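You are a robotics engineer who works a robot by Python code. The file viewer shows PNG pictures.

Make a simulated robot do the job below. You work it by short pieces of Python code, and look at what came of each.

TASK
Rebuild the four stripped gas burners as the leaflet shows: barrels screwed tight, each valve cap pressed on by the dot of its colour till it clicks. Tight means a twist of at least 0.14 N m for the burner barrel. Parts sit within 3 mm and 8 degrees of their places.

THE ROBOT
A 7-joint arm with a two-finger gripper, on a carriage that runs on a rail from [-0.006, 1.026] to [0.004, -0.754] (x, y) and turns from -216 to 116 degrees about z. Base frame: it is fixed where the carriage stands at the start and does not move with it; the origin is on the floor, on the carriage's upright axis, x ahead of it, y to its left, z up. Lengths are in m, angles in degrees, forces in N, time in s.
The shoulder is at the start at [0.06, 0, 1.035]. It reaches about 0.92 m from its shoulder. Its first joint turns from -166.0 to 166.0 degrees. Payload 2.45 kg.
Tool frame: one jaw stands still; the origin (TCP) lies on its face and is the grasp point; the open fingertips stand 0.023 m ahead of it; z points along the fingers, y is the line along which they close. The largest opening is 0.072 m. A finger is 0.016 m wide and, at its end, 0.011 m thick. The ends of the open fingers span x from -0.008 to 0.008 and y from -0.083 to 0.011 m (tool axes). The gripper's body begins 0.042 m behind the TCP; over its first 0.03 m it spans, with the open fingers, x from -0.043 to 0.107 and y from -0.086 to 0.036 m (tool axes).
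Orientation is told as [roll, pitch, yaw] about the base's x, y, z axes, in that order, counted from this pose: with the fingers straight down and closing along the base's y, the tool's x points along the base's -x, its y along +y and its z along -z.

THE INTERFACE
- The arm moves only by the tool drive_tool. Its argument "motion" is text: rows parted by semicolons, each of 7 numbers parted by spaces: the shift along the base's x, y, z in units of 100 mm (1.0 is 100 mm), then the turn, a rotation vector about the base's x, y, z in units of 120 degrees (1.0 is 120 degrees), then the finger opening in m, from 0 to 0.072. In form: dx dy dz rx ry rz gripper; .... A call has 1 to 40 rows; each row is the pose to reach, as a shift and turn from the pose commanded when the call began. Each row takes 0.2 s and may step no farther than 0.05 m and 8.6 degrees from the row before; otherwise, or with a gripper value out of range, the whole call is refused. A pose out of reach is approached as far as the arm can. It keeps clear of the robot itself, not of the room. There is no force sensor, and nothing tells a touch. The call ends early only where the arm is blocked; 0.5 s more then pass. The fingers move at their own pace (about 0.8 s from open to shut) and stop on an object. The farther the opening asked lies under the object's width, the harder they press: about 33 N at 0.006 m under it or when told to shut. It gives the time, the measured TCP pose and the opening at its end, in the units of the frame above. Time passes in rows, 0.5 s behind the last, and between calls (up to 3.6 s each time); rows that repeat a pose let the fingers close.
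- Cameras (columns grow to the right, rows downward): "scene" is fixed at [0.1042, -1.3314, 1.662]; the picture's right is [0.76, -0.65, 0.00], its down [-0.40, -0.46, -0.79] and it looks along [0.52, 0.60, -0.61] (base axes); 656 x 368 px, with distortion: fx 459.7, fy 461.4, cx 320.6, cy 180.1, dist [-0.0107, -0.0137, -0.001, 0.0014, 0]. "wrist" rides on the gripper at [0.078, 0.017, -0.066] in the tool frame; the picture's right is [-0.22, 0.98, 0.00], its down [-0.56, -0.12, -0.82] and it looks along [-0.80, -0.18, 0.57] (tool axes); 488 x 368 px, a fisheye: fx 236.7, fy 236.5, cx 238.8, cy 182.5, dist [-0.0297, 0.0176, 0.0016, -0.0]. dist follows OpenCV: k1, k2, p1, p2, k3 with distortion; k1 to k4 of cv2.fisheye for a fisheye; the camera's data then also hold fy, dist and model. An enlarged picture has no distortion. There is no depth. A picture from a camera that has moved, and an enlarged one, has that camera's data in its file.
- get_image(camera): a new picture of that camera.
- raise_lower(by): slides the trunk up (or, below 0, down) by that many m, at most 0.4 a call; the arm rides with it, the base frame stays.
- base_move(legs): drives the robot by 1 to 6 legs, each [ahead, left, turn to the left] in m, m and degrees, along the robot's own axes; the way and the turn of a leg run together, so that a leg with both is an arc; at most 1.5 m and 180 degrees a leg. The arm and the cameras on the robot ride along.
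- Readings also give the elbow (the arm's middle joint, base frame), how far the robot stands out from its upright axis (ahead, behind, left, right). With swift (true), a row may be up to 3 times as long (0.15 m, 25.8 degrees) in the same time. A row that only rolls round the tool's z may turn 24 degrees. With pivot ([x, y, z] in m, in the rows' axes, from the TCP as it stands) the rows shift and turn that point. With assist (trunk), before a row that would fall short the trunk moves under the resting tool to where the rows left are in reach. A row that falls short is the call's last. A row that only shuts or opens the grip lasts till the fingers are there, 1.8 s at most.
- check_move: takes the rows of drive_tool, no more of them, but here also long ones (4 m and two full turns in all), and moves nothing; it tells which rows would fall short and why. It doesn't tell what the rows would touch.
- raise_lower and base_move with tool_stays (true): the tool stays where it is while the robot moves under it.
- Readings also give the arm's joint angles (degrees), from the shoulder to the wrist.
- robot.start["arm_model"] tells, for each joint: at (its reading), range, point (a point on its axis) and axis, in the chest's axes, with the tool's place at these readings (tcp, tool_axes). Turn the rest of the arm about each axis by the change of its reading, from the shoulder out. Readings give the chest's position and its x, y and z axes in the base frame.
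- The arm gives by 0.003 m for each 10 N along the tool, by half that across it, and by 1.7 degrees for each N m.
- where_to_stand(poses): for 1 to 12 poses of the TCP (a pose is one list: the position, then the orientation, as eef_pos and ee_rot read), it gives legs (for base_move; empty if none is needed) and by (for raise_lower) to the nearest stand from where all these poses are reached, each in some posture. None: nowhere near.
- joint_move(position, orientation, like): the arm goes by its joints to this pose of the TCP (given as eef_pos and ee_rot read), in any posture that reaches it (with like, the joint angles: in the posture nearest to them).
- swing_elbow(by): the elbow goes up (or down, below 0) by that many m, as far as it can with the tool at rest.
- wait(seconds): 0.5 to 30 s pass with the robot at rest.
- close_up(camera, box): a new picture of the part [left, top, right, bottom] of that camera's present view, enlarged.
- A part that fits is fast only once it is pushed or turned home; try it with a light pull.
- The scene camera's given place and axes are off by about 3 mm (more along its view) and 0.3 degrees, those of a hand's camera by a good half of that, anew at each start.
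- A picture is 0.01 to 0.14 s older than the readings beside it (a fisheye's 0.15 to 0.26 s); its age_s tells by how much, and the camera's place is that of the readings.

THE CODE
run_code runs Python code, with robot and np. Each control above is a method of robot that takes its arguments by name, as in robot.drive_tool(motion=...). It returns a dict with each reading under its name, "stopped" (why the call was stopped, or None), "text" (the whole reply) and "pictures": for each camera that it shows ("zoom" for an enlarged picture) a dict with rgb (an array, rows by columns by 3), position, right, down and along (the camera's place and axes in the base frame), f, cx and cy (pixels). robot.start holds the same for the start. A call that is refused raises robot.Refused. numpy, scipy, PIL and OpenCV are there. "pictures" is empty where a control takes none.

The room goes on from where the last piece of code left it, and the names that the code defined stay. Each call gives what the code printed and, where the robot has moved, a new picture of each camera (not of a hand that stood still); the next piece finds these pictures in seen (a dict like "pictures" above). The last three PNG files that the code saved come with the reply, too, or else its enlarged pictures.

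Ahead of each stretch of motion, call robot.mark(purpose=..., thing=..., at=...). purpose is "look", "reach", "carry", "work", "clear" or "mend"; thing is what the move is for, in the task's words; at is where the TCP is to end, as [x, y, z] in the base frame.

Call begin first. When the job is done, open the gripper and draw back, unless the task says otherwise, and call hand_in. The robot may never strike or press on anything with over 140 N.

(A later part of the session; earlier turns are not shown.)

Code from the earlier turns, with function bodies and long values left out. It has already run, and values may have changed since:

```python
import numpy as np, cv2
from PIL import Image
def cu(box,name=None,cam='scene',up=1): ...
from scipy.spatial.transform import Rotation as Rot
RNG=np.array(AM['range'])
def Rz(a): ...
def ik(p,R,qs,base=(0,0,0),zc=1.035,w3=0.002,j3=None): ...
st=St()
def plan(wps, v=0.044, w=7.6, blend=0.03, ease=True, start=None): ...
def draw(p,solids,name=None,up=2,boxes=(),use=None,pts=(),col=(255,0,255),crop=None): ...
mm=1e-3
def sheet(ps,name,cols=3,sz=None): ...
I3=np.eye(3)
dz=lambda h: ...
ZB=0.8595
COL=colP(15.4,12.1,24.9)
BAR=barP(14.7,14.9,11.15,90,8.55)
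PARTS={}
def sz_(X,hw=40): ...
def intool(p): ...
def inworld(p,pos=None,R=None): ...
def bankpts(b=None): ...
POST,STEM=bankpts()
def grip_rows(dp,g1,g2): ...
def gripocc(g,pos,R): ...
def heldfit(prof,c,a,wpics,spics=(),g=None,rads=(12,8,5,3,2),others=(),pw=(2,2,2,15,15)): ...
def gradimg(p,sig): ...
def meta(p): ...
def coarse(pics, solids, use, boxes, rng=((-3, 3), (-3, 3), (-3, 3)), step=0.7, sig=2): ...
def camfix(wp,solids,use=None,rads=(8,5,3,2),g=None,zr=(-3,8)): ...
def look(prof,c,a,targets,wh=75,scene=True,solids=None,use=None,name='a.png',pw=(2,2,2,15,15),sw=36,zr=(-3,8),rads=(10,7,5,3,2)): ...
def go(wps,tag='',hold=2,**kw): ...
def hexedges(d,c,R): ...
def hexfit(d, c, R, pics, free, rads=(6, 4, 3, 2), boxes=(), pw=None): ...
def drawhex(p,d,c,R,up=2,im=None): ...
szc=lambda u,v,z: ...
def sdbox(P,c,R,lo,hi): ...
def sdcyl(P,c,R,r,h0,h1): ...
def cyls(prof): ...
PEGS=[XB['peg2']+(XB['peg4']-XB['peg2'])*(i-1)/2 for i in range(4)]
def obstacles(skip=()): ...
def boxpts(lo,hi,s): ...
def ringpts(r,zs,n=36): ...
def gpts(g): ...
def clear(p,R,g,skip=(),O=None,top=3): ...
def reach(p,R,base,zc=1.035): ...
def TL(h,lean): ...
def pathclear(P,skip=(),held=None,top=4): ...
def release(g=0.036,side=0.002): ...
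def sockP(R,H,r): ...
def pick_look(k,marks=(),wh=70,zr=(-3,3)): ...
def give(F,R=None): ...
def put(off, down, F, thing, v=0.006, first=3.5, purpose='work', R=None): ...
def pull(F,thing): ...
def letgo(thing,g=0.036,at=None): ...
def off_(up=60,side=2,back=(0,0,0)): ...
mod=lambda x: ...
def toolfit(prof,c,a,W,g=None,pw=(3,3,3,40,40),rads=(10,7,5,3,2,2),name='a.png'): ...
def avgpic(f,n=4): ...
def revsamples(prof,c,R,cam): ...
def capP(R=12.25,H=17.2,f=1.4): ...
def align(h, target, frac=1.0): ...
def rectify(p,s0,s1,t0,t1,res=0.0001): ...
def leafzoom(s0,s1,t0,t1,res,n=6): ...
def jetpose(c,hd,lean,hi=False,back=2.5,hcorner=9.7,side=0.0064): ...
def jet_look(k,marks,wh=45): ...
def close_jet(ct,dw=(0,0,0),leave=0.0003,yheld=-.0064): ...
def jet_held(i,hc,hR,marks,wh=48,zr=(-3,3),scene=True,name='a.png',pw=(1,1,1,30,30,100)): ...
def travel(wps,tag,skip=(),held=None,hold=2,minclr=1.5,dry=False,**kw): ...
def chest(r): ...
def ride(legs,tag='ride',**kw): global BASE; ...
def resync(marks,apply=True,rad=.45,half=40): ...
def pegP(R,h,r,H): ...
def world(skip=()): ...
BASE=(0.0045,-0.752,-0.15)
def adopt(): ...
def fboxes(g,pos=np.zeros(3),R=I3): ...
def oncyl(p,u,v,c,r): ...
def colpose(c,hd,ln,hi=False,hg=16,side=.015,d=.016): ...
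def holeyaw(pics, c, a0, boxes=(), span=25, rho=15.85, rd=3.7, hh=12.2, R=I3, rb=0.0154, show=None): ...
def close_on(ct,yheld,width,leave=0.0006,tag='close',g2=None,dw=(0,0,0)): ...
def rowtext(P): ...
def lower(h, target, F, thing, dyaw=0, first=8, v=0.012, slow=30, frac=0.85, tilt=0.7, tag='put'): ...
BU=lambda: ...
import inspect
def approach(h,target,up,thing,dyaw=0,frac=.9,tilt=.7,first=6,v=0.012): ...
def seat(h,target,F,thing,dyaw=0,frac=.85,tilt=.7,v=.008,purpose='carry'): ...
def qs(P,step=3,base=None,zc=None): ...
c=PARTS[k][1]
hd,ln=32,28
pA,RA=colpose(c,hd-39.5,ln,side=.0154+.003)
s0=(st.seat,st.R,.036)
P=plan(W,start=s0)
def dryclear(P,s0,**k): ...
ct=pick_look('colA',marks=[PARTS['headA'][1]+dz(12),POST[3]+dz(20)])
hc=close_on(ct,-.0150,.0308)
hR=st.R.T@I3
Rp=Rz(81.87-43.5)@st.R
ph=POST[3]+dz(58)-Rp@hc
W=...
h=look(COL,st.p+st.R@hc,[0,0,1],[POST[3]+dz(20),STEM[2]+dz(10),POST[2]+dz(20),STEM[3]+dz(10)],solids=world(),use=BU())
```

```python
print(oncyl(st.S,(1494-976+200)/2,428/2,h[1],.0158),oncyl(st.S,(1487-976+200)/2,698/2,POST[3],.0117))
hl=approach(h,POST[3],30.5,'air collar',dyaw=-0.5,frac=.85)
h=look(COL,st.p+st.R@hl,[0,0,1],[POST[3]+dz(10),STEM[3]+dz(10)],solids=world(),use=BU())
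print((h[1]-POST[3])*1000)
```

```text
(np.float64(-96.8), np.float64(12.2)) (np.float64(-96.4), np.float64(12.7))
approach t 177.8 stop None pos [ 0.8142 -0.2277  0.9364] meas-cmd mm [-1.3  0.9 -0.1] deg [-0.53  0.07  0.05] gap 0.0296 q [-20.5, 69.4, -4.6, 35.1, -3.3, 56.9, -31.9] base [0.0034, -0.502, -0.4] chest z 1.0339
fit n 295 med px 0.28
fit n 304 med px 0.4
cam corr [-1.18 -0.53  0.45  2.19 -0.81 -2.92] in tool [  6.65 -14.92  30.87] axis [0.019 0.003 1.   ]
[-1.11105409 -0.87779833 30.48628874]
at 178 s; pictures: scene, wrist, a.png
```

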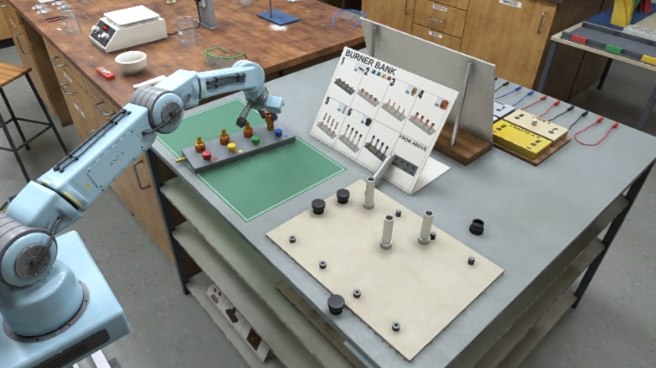

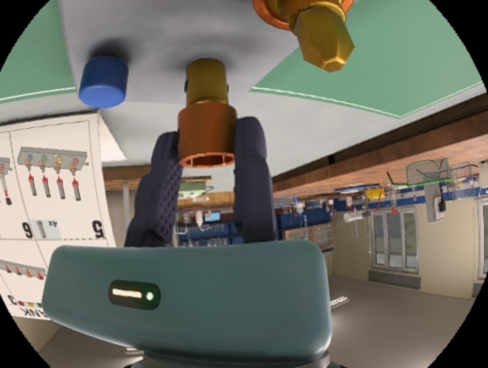

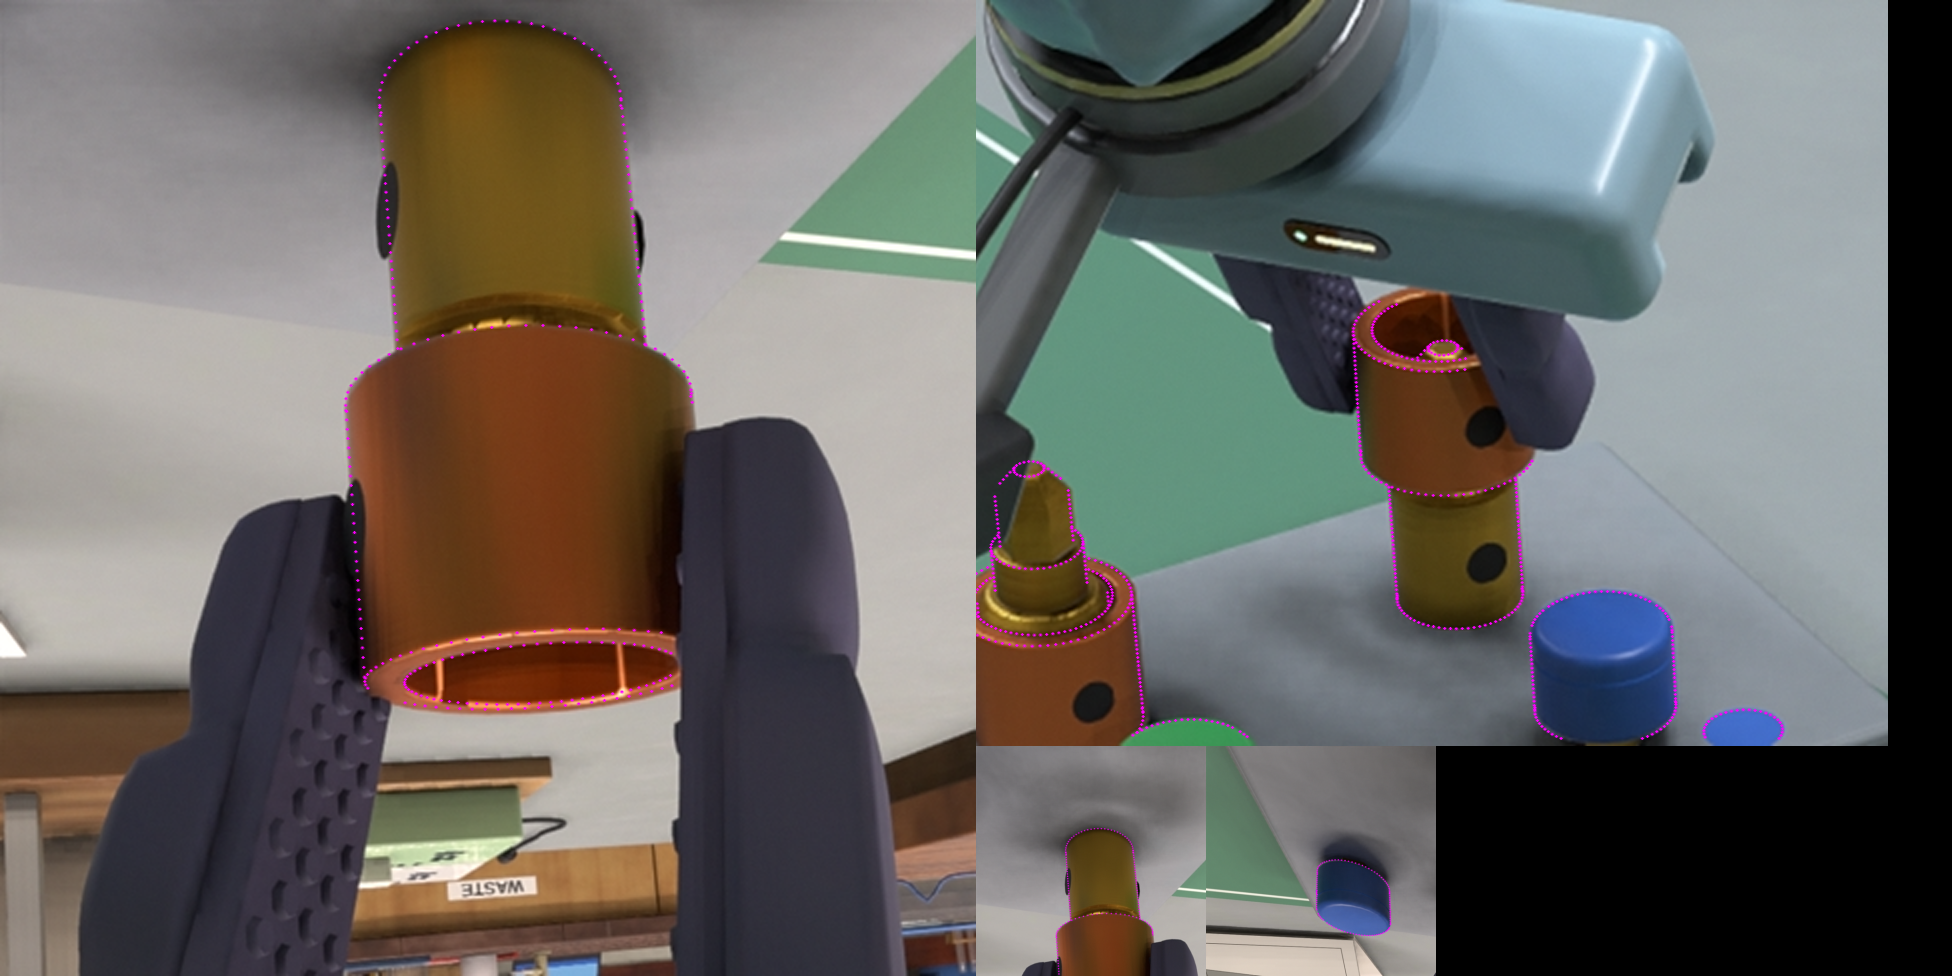

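```python
hl=seat(h,POST[3],7,'air collar',dyaw=0,frac=.8,tilt=.4)
h=look(COL,st.seat+st.R@hl,[0,0,1],[POST[3]+dz(40),STEM[3]+dz(10)],solids=world(),use=BU())
print((h[1]-POST[3])*1000)
```

```text
seat t 179.7 stop None pos [ 0.8154 -0.2268  0.905 ] meas-cmd mm [0.1 1.4 0.5] deg [-0.46 -0.23  0.01] gap 0.0296 q [-20.5, 71.1, -3.9, 37.0, -2.2, 51.7, -30.8] base [0.0034, -0.502, -0.4] chest z 1.034
fit n 244 med px 0.39
fit n 261 med px 0.33
cam corr [ 0.03  0.63  1.87 -6.4  -1.73 -1.2 ] in tool [  6.42 -15.46  30.91] axis [-0.009  0.003  1.   ]
[0.64893517 0.32193893 0.07881667]
at 180 s; pictures: scene, wrist, a.png
```

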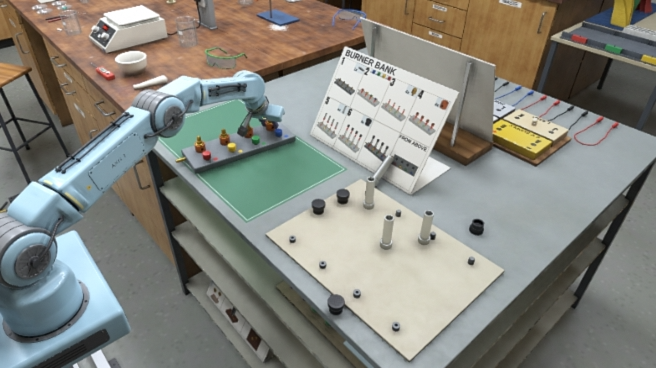

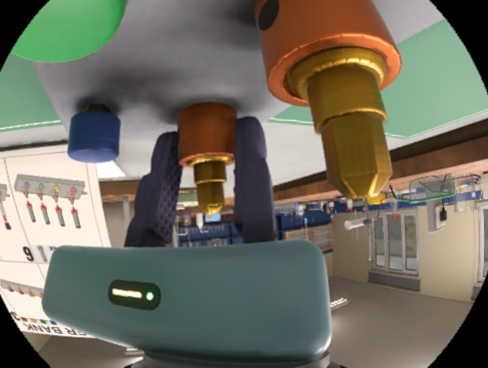

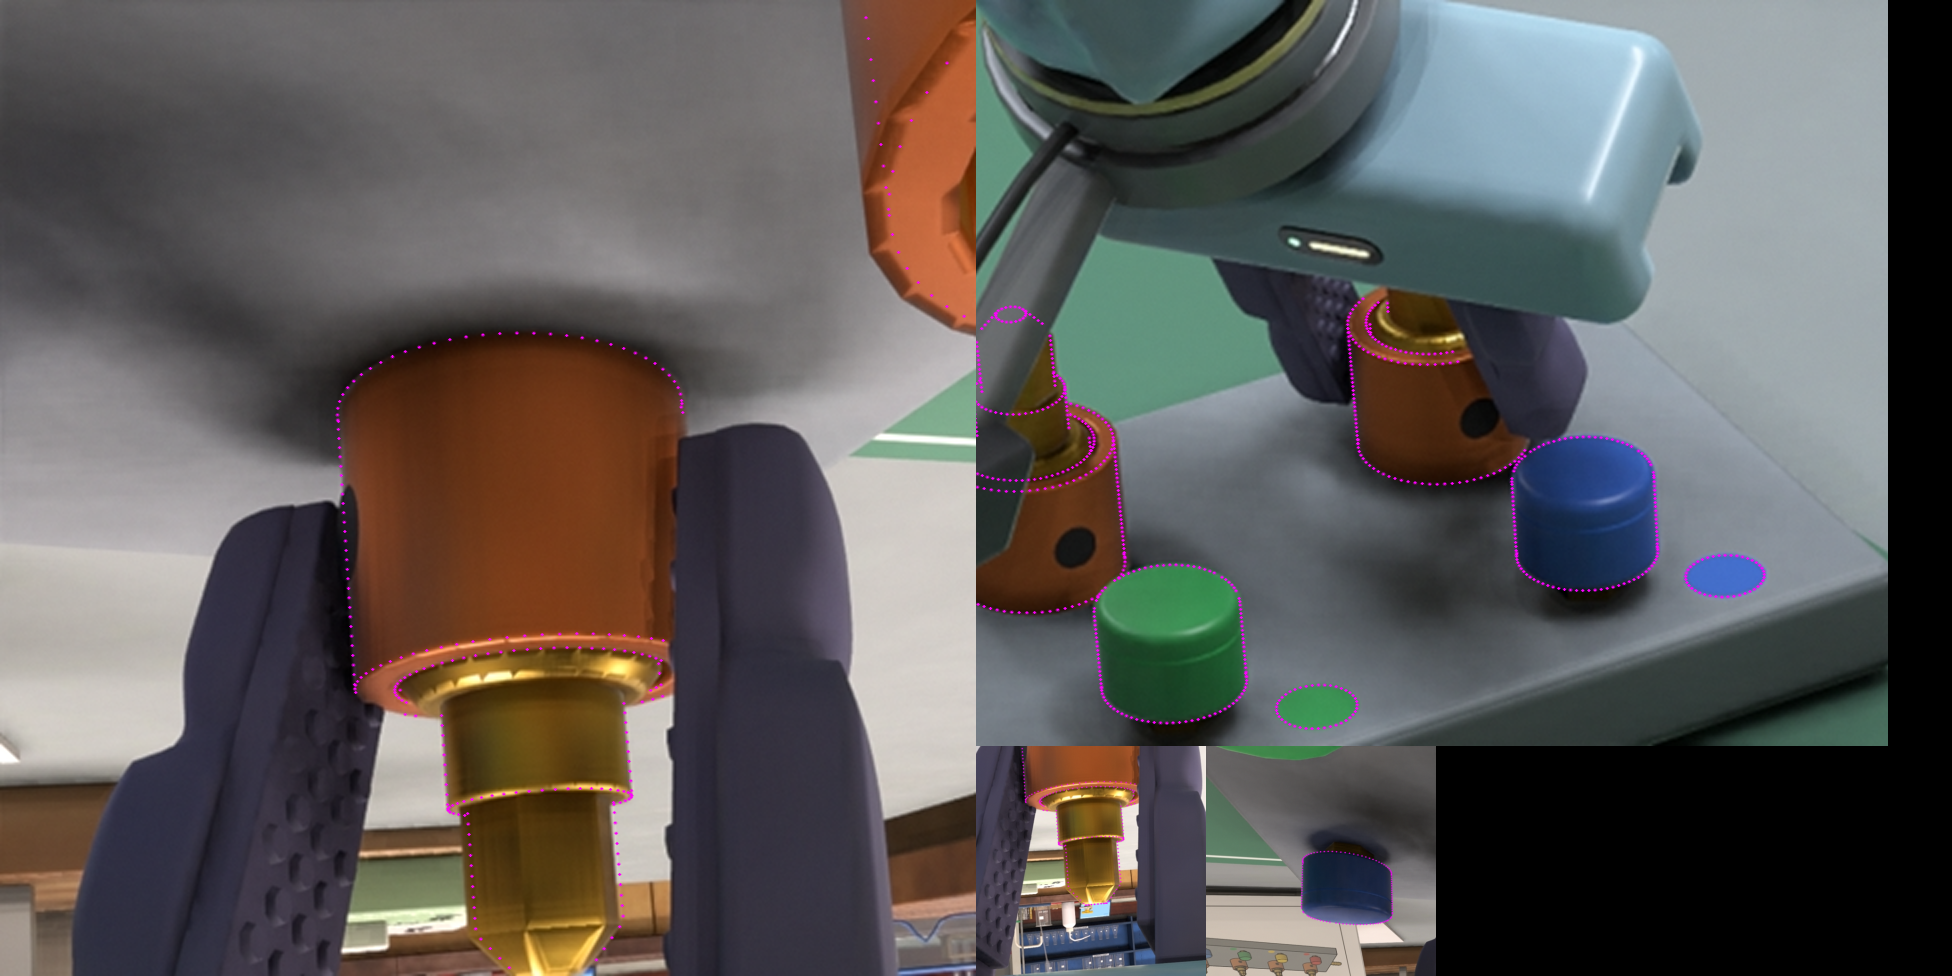

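```python
PARTS['col4']=(COL,POST[3].copy(),I3)
a=avgpic(lambda:cu([305,95,425,163]),3);b=avgpic(lambda:cu([340,125,460,193]),3)
Image.fromarray(np.concatenate([cv2.resize(a['rgb'],None,fx=2,fy=2,interpolation=cv2.INTER_CUBIC),cv2.resize(b['rgb'],None,fx=2,fy=2,interpolation=cv2.INTER_CUBIC)],0)).save('a.png')
ps=[avgpic(lambda:sz_(PARTS[k][1]+PARTS[k][2][:,2]*.045,45),3) for k in('barA','barB','barC','barD')]
sheet([draw(p,world(),up=1) if 0 else p['rgb'] for p in ps],'b.png',2)
print(a['rgb'].shape)
```

```text
(373, 656, 3)
at 180 s; pictures: a.png, b.png
```

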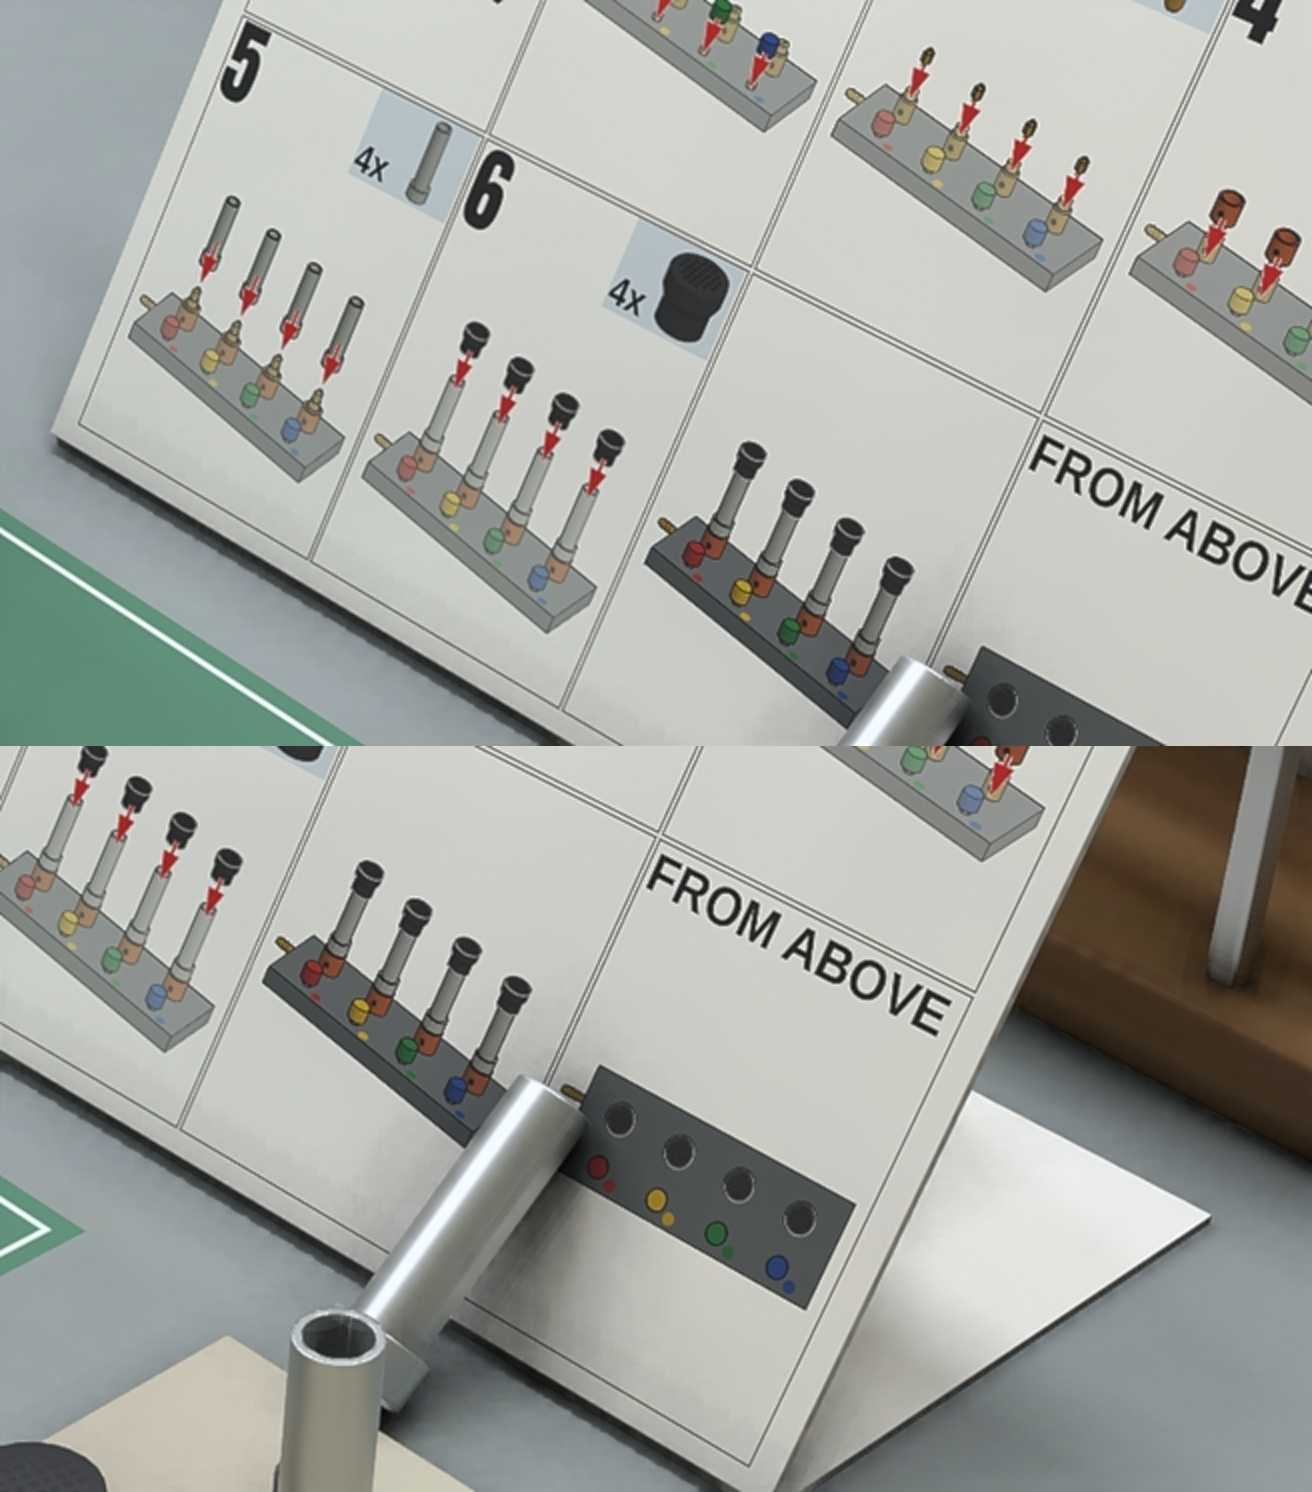

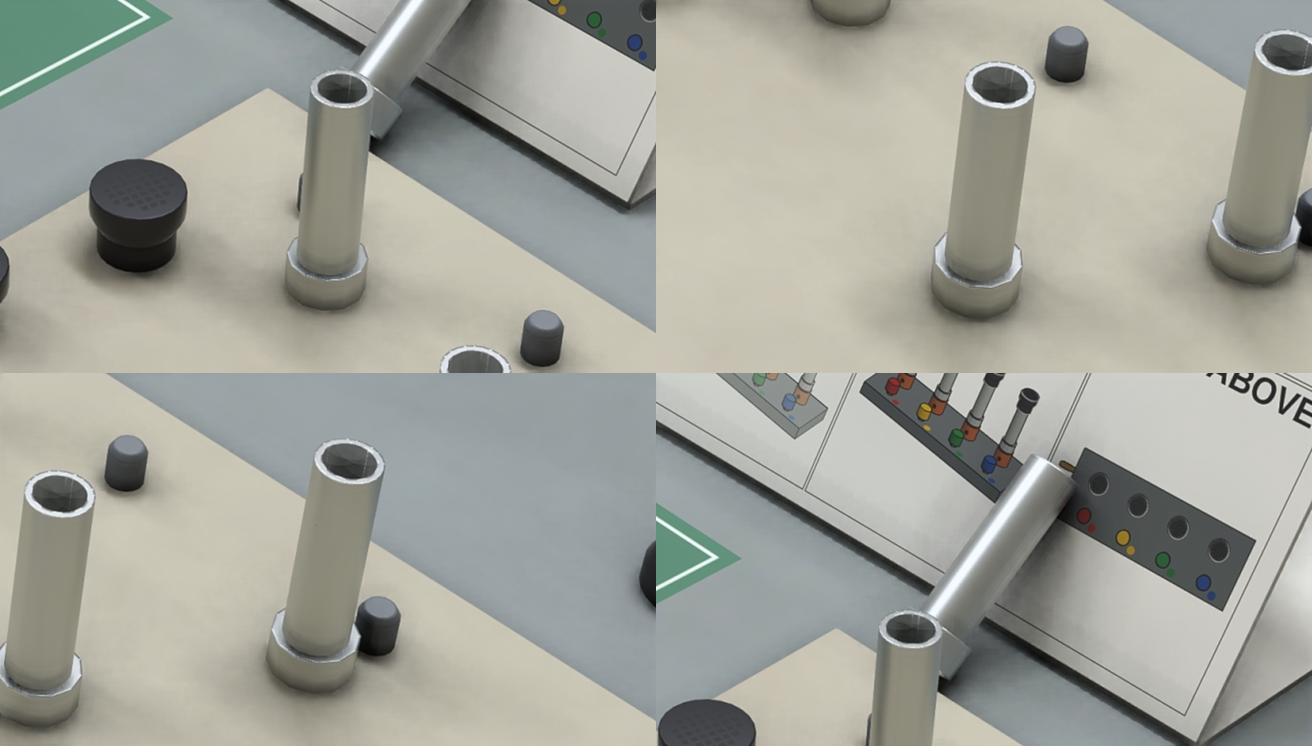

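```python
k='barA';c=PARTS[k][1];q0_=np.array(st.last['joint angles'],float)
for ln in(30,35,40):
    for hd in(20,31):
        p,R=colpose(c,hd,ln,hg=66,side=.01115+.004,d=.008);q,e=ik(p,R,q0_,base=BASE);print(ln,hd,reach(p,R,BASE),q.round(0),clear(p,R,.036,top=4))
B4=(0.001,-.237,0)
for ln in(30,35,40):
  for zc in (1.034,1.10):
    print('lean',ln,zc);q=q0_.copy()
    for hd in(62,58,54,40,20,0,-20,-40,-54,-58,-62):
        p,R=colpose(POST[3]+dz(29),hd,ln,hg=66,side=.0105,d=.008);q,e=ik(p,R,q,base=B4,zc=zc,j3=0);print('  ',hd,reach(p,R,B4,zc),q.round(0),round(e,1),clear(p,R,.03,top=1))
print(st.last['trunk travel left (down, up)'],RNG)
```

```text
30 20 0.697 [ 17.  64.  -4.  49.  16.  54. -69.] [(4.0, 'F:barA'), (23.8, 'B:barA'), (34.7, 'F:headB'), (45.1, 'F:peg1')]
30 31 0.7077 [ 18.  66.  -4.  43.  15.  64. -83.] [(4.0, 'F:barA'), (23.8, 'B:barA'), (33.7, 'F:headB'), (46.9, 'F:peg1')]
35 20 0.6856 [ 17.  62.  -4.  54.  26.  48. -76.] [(4.0, 'F:barA'), (24.1, 'B:barA'), (35.2, 'F:headB'), (45.2, 'F:peg1')]
35 31 0.6983 [ 19.  65.  -4.  48.  25.  59. -89.] [(4.0, 'F:barA'), (24.1, 'B:barA'), (33.9, 'F:headB'), (47.2, 'F:peg1')]
40 20 0.6749 [ 18.  61.  -4.  59.  38.  44. -85.] [(4.0, 'F:barA'), (24.8, 'B:barA'), (35.8, 'F:headB'), (44.8, 'F:peg1')]
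40 31 0.6897 [ 19.  64.  -4.  52.  34.  56. -96.] [(4.0, 'F:barA'), (24.8, 'B:barA'), (34.1, 'F:headB'), (47.1, 'F:peg1')]
lean 30 1.034
   62 0.727 [   6.   69.    0.   28.    4.   86. -100.] 0.0 [(27.5, 'F:jet4')]
   58 0.7213 [  6.  67.  -0.  34.   6.  80. -95.] 0.0 [(27.5, 'F:jet4')]
   54 0.7158 [  6.  65.  -0.  38.   8.  75. -91.] 0.0 [(27.5, 'F:jet4')]
   40 0.6994 [  4.  61.  -0.  48.  10.  61. -73.] 0.0 [(27.5, 'F:jet4')]
   20 0.6846 [  2.  57.  -0.  55.   4.  48. -44.] 0.0 [(27.5, 'F:jet4')]
   0 0.6822 [ -1.  57.  -0.  56. -12.  44. -10.] 0.0 [(27.5, 'F:jet4')]
   -20 0.6926 [ -4.  59.  -0.  51. -30.  50.  20.] 0.0 [(27.5, 'F:jet4')]
   -40 0.7141 [ -6.  64.  -0.  39. -44.  67.  38.] 0.0 [(27.5, 'F:jet4')]
   -54 0.7339 [ -7.  76.  -0.  15. -53.  90.  37.] 0.0 [(27.5, 'F:jet4')]
   -58 0.7401 [ -7.  77.  -2.  12. -54.  93.  39.] 4.4 [(27.5, 'F:jet4')]
   -62 0.7464 [ -7.  77.  -3.  12. -54.  94.  42.] 9.1 [(27.5, 'F:jet4')]
lean 30 1.1
   62 0.7207 [   6.   72.    0.   34.    9.   77. -101.] 0.0 [(27.5, 'F:jet4')]
   58 0.715 [  6.  70.  -0.  38.  11.  72. -97.] 0.0 [(27.5, 'F:jet4')]
   54 0.7095 [  6.  69.  -0.  42.  12.  67. -92.] 0.0 [(27.5, 'F:jet4')]
   40 0.6929 [  4.  65.  -0.  51.  15.  54. -76.] 0.0 [(27.5, 'F:jet4')]
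   20 0.678 [  2.  62.  -0.  58.   9.  40. -46.] 0.0 [(27.5, 'F:jet4')]
   0 0.6755 [ -1.  61.  -0.  58. -10.  35.  -7.] 0.0 [(27.5, 'F:jet4')]
   -20 0.6861 [ -4.  63.  -0.  54. -31.  42.  26.] 0.0 [(27.5, 'F:jet4')]
   -40 0.7077 [ -6.  68.  -0.  43. -43.  59.  44.] 0.0 [(27.5, 'F:jet4')]
   -54 0.7277 [ -7.  75.  -0.  27. -50.  76.  49.] 0.0 [(27.5, 'F:jet4')]
   -58 0.7339 [ -7.  81.  -0.  14. -54.  87.  45.] 0.0 [(27.5, 'F:jet4')]
   -62 0.7403 [ -7.  82.  -2.  12. -53.  89.  47.] 4.6 [(27.5, 'F:jet4')]
lean 35 1.034
   62 0.7208 [   7.   67.    0.   34.   12.   81. -103.] 0.0 [(27.6, 'F:jet4')]
   58 0.7141 [  7.  65.  -0.  39.  14.  76. -99.] 0.0 [(27.6, 'F:jet4')]
   54 0.7077 [  7.  63.  -0.  43.  16.  70. -95.] 0.0 [(27.6, 'F:jet4')]
   40 0.6883 [  5.  59.  -0.  53.  19.  55. -79.] 0.0 [(27.6, 'F:jet4')]
   20 0.6705 [  2.  55.  -0.  60.  13.  39. -48.] 0.0 [(27.6, 'F:jet4')]
   0 0.6671 [ -1.  55.  -0.  62. -10.  33.  -7.] 0.0 [(27.6, 'F:jet4')]
   -20 0.6787 [ -4.  57.  -0.  57. -34.  41.  29.] 0.0 [(27.6, 'F:jet4')]
   -40 0.7033 [ -6.  62.  -0.  46. -48.  60.  46.] 0.0 [(27.6, 'F:jet4')]
   -54 0.726 [ -8.  70.  -0.  29. -56.  79.  49.] 0.0 [(27.6, 'F:jet4')]
   -58 0.7331 [ -8.  75.  -0.  18. -59.  88.  46.] 0.0 [(27.6, 'F:jet4')]
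   -62 0.7403 [ -8.  77.  -5.  12. -56.  93.  45.] 4.7 [(27.6, 'F:jet4')]
lean 35 1.1
   62 0.7153 [   7.   71.    0.   38.   17.   74. -105.] 0.0 [(27.6, 'F:jet4')]
   58 0.7086 [   7.   69.    0.   43.   19.   68. -101.] 0.0 [(27.6, 'F:jet4')]
   54 0.7022 [  7.  67.   0.  46.  21.  63. -97.] 0.0 [(27.6, 'F:jet4')]
   40 0.6826 [  5.  63.  -0.  56.  25.  48. -82.] 0.0 [(27.6, 'F:jet4')]
   20 0.6646 [  2.  60.  -0.  63.  20.  32. -52.] 0.0 [(27.6, 'F:jet4')]
   0 0.6612 [-1. 59. -0. 64. -8. 25. -4.] 0.0 [(27.6, 'F:jet4')]
   -20 0.6729 [ -4.  61.  -0.  60. -37.  34.  37.] 0.0 [(27.6, 'F:jet4')]
   -40 0.6977 [ -6.  66.  -0.  49. -50.  53.  54.] 0.0 [(27.6, 'F:jet4')]
   -54 0.7206 [ -8.  73.  -0.  34. -55.  71.  57.] 0.0 [(27.6, 'F:jet4')]
   -58 0.7277 [ -8.  76.  -0.  27. -57.  77.  56.] 0.0 [(27.6, 'F:jet4')]
   -62 0.735 [ -8.  83.  -3.  12. -57.  89.  50.] 0.7 [(27.6, 'F:jet4')]
lean 40 1.034
   62 0.715 [   8.   66.    0.   38.   19.   78. -107.] 0.0 [(27.9, 'F:jet4')]
   58 0.7075 [   8.   64.    0.   43.   22.   72. -103.] 0.0 [(27.9, 'F:jet4')]
   54 0.7002 [   8.   62.    0.   47.   24.   67. -100.] 0.0 [(27.9, 'F:jet4')]
   40 0.6779 [  6.  58.  -0.  58.  29.  50. -85.] 0.0 [(27.9, 'F:jet4')]
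   20 0.6572 [  3.  54.  -0.  65.  25.  31. -56.] 0.0 [(27.9, 'F:jet4')]
   0 0.6528 [-1. 53. -0. 67. -8. 23. -3.] 0.0 [(27.9, 'F:jet4')]
   -20 0.6655 [ -4.  55.  -0.  62. -42.  34.  40.] 0.0 [(27.9, 'F:jet4')]
   -40 0.6931 [ -7.  61.  -0.  51. -55.  54.  56.] 0.0 [(27.9, 'F:jet4')]
   -54 0.7187 [ -8.  68.  -0.  36. -60.  73.  57.] 0.0 [(27.9, 'F:jet4')]
   -58 0.7266 [ -9.  71.  -0.  29. -62.  80.  55.] 0.0 [(27.9, 'F:jet4')]
   -62 0.7348 [ -9.  78.  -4.  12. -62.  92.  47.] 0.5 [(27.9, 'F:jet4')]
lean 40 1.1
   62 0.7105 [   8.   70.    0.   41.   24.   72. -110.] 0.0 [(27.9, 'F:jet4')]
   58 0.7029 [   8.   68.    0.   46.   27.   66. -107.] 0.0 [(27.9, 'F:jet4')]
   54 0.6955 [   8.   67.    0.   50.   29.   61. -103.] 0.0 [(27.9, 'F:jet4')]
   40 0.6731 [  6.  62.   0.  59.  36.  45. -91.] 0.0 [(27.9, 'F:jet4')]
   20 0.6522 [  3.  59.  -0.  67.  36.  25. -65.] 0.0 [(27.9, 'F:jet4')]
   0 0.6478 [-1. 58. -0. 69. -6. 15. -0.] 0.0 [(27.9, 'F:jet4')]
   -20 0.6606 [ -4.  60.  -0.  64. -48.  27.  51.] 0.0 [(27.9, 'F:jet4')]
   -40 0.6884 [ -7.  65.  -0.  53. -58.  49.  64.] 0.0 [(27.9, 'F:jet4')]
   -54 0.7141 [ -8.  71.  -0.  39. -61.  67.  64.] 0.0 [(27.9, 'F:jet4')]
   -58 0.7221 [ -9.  74.  -0.  33. -62.  73.  63.] 0.0 [(27.9, 'F:jet4')]
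   -62 0.7303 [ -9.  78.  -0.  24. -64.  81.  60.] 0.0 [(27.9, 'F:jet4')]
[-0.517, 0.073] [[-164.  164.]
 [ -84.  118.]
 [-147.  147.]
 [   2.  147.]
 [-164.  164.]
 [-164.  164.]
 [-172.  172.]]
at 180 s; pictures: none, as the robot has not moved
```

```python
pA,RA=colpose(c,31,38,hg=66,side=.01115+.004,d=.008)
letgo('air collar',.036)
W=[(st.p+st.R[:,1]*2*mm+dz(5),None,None,0.015),(st.p+st.R[:,1]*2*mm+dz(66),None,None),(pA+dz(62)+np.array([-.02,.03,0]),RA,.036),(pA+dz(25)+np.array([-.010,-.006,0]),None,None,.03),(pA,None,None,.015)]
robot.mark(purpose='reach',thing='burner barrel',at=pA.tolist())
P=travel(W,'to barA',minclr=1.0,hold=3,dry=True);qs(P)
print(robot.check_move(motion=rowtext(P))['text'])
```

```text
let go t 180.5 stop None pos [ 0.8149 -0.226   0.9048] meas-cmd mm [-0.   2.4 -1.6] deg [-0.46 -0.23  0.01] gap 0.0356 q [-20.5, 71.0, -3.9, 37.1, -2.2, 51.8, -30.8] base [0.0034, -0.502, -0.4] chest z 1.0339
20 rows; clear [(0.4, 'F:col4', 0), (2.9, 'F:barA', 13), (4.5, 'F:post4', 0), (8.5, 'F:bank', 0), (8.6, 'F:blue', 0), (9.6, 'F:jet4', 0)]
0 [ 0.814 -0.227  0.911] [-20.  71.  -4.  37.  -2.  52. -31.] 0.0 0.7169 0.036
3 [ 0.809 -0.296  0.976] [-15.  60.  -4.  50.   4.  50. -39.] 0.0 0.695 0.036
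6 [ 0.8   -0.421  0.982] [ -5.  53.  -4.  64.  19.  43. -59.] 0.0 0.6623 0.036
9 [ 0.791 -0.547  0.988] [  6.  52.  -4.  66.  28.  47. -78.] 0.0 0.6546 0.036
12 [ 0.785 -0.668  0.986] [ 17.  56.  -4.  59.  30.  56. -91.] 0.0 0.6732 0.036
15 [ 0.802 -0.694  0.936] [ 19.  64.  -4.  51.  30.  57. -93.] 0.0 0.6922 0.036
18 [ 0.803 -0.693  0.932] [ 19.  64.  -4.  51.  30.  57. -93.] 0.0 0.6931 0.036
19 [ 0.803 -0.693  0.932] [ 19.  64.  -4.  51.  30.  57. -93.] 0.0 0.6931 0.036
every row is in reach
at 181 s; pictures: scene, wrist
```

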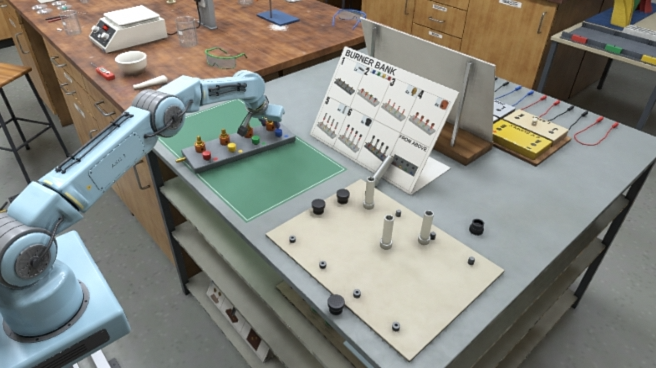

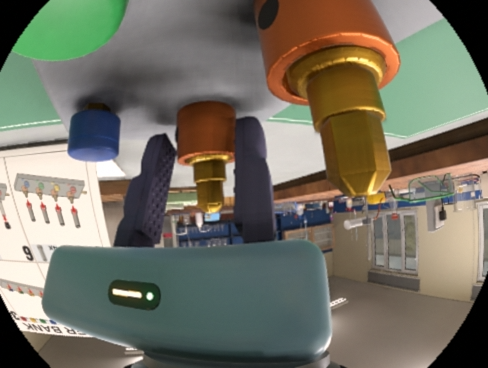

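```python
back=-RA[:,2]*np.array([1,1,0])/np.linalg.norm(RA[:2,2])
W=[(st.p+st.R[:,1]*2*mm+dz(5),None,None,0.015),(st.p+st.R[:,1]*2*mm+dz(68),None,None),(pA+dz(72)+back*.02,RA,.037),(pA+dz(20)+back*.006,None,None,.025),(pA,None,None,.012)]
travel(W,'to barA',minclr=0.3,hold=3,blend=.025)
ct=pick_look('barA',marks=[PARTS['barB'][1]+dz(10),np.r_[PEGS[0][:2],ZB+.01],PARTS['barD'][1]],wh=110)
print(st.R.T@(c+dz(66)-st.p-st.d[:3]*mm))
```

```text
21 rows; clear [(0.4, 'F:col4', 0), (4.0, 'F:barA', 14), (4.5, 'F:post4', 0), (8.6, 'F:bank', 0), (8.6, 'F:blue', 0), (9.6, 'F:jet4', 0)]
to barA t 184.8 stop None pos [ 0.8028 -0.6902  0.9311] meas-cmd mm [-0.4  3.3 -0.7] deg [-0.43  0.09 -0.25] gap 0.0369 q [27.4, 64.6, 18.1, 51.9, 6.8, 49.6, -79.3] base [0.0034, -0.502, -0.4] chest z 1.0335
fit n 1153 med px 0.42
cam corr [ 1.35  2.79  1.25 -8.11  3.3  -6.37] base in tool [ 42.51 -15.78  59.43]
[ 0.0028128  -0.01684795  0.00739089]
at 185 s; pictures: scene, wrist, a.png
```

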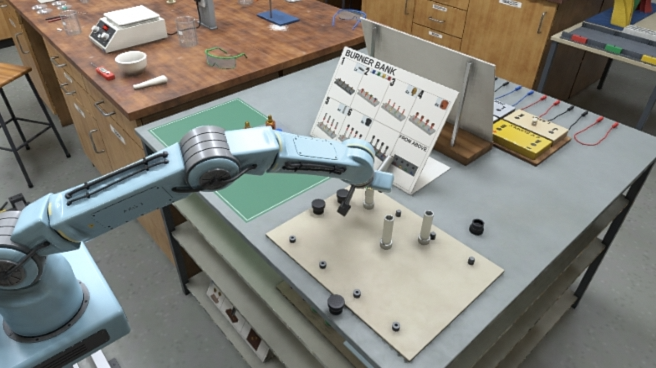

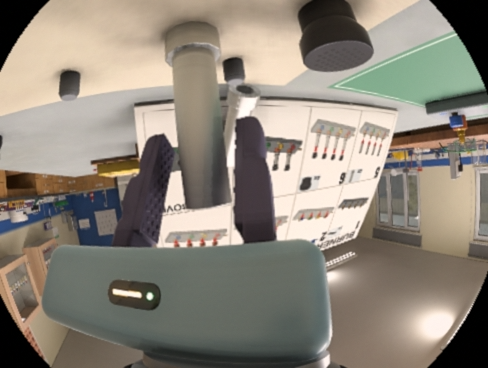

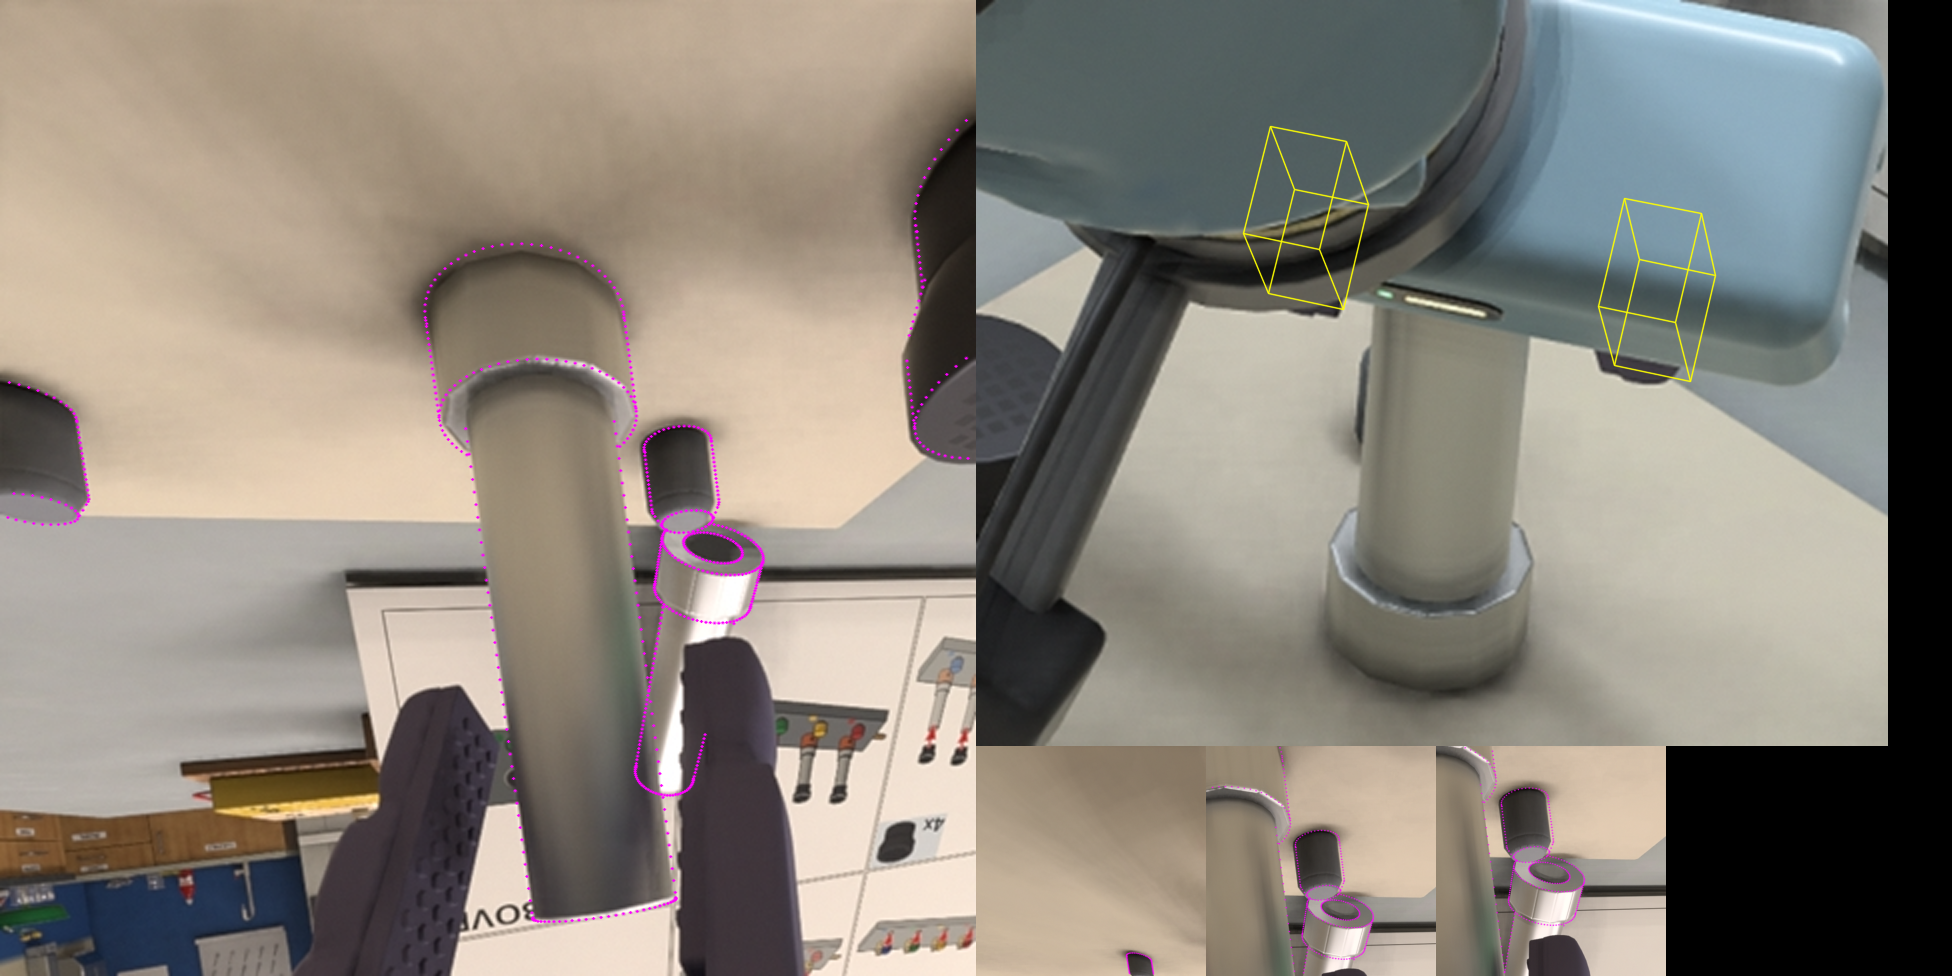

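```python
Rc=Rot.from_rotvec(st.d[3:]*mm).as_matrix()@st.R
cg=ct+Rc.T@dz(66);print('grip point in tool',cg*1000)
adopt();hR=st.R.T@I3
robot.mark(purpose='reach',thing='burner barrel',at=st.p.tolist())
g_=close_on(cg,-.0106,.0223);hc=g_-hR@dz(66);print(hc,st.last['finger_gap'])
assert .018<st.last['finger_gap']<.024
del PARTS['barA']
dy=0.263;Rp=TL(60,38);ph=POST[3]+dz(58)-Rp@hc;p1=ph+np.array([.0015,-dy,0]);print(reach(p1,Rp,BASE))
W=[(st.p+dz(10),None,None,0.015),(st.p+dz(55)+np.array([0,.015,0]),None,None),(p1,Rp,None)]
P=travel(W,'carry',held=(BAR,hc,hR,0.021),hold=0,dry=True);qs(P)
```

```text
grip point in tool [  2.24139224 -16.12685522   7.14130974]
close t 186.1 stop None pos [ 0.8043 -0.6945  0.9294] meas-cmd mm [-2.8  0.4 -3.7] deg [-0.56  0.01 -0.27] gap 0.0211 q [27.4, 65.3, 17.8, 50.3, 6.4, 50.7, -79.5] base [0.0034, -0.502, -0.4] chest z 1.0335
[ 0.04287505 -0.0106      0.05915002] 0.0211
0.7187
8 rows; clear [(2.6, 'H:board', 0), (10.6, 'H:table', 0), (22.1, 'H:peg1', 1), (28.0, 'H:headB', 2), (38.9, 'F:headB', 0), (48.2, 'F:peg1', 0)]
0 [ 0.807 -0.695  0.937] [ 27.  66.  18.  49.   6.  53. -80.] 0.0 0.6976 0.0148
3 [ 0.812 -0.623  0.994] [ 22.  61.  18.  48.   4.  61. -83.] 0.0 0.6992 0.0148
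6 [ 0.82  -0.509  1.006] [ 13.  65.  18.  38.  -0.  75. -94.] 0.0 0.716 0.0148
7 [ 0.821 -0.497  1.007] [ 12.  66.  18.  36.  -1.  77. -95.] 0.0 0.7189 0.0148
at 186 s; pictures: scene, wrist
```

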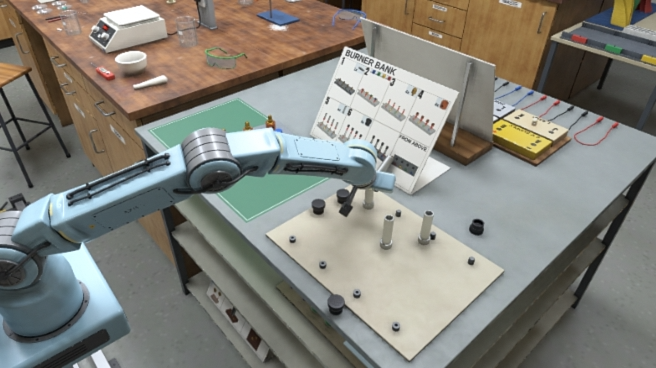

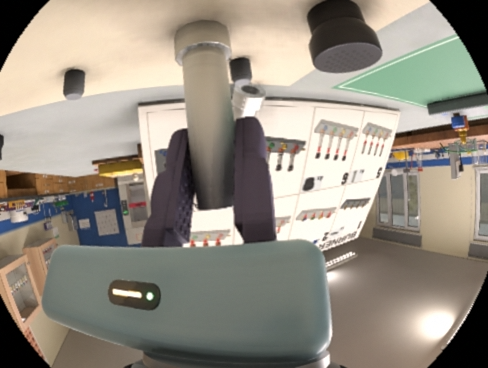

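```python
W[-1]=(p1+dz(2),Rp,None)
robot.mark(purpose='carry',thing='burner barrel',at=ph.tolist())
travel(W,'carry',held=(BAR,hc,hR,0.021),hold=0)
ride([[0,dy,0]])
def blook(i,hl,a=(0,0,1),marks=None,wh=110,**k):
    c=st.p+st.R@hl
    h=look(BAR,c,np.array(a,float),marks if marks is not None else [POST[i]+dz(25),STEM[i]+dz(10)],solids=world(),use=BU(),wh=wh,sw=52,**k)
    print('base off',((h[1]-POST[i])*1000).round(2),'tilt deg',np.degrees(h[2][:2,2]).round(2));return h
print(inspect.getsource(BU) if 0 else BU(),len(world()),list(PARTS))
h=blook(3,hc)
```

```text
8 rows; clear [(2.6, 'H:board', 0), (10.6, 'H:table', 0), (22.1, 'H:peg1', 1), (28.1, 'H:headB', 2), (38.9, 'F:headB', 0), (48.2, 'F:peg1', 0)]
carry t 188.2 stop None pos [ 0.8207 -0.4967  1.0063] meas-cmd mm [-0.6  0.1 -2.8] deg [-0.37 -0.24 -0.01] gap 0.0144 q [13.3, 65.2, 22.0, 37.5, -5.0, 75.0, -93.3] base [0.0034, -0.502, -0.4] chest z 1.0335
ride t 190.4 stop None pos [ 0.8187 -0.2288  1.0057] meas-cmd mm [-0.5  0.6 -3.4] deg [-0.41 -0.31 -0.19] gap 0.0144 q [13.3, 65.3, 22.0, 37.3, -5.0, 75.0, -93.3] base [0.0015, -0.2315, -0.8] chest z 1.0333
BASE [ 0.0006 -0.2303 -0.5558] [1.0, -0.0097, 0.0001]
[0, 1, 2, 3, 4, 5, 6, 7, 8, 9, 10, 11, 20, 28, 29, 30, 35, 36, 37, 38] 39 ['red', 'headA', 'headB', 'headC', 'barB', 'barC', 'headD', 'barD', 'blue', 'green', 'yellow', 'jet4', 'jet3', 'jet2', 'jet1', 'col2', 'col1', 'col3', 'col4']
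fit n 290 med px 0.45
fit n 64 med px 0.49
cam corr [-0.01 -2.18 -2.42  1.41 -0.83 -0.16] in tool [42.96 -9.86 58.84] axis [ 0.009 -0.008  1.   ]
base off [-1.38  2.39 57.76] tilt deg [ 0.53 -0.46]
at 190 s; pictures: scene, wrist, a.png
```

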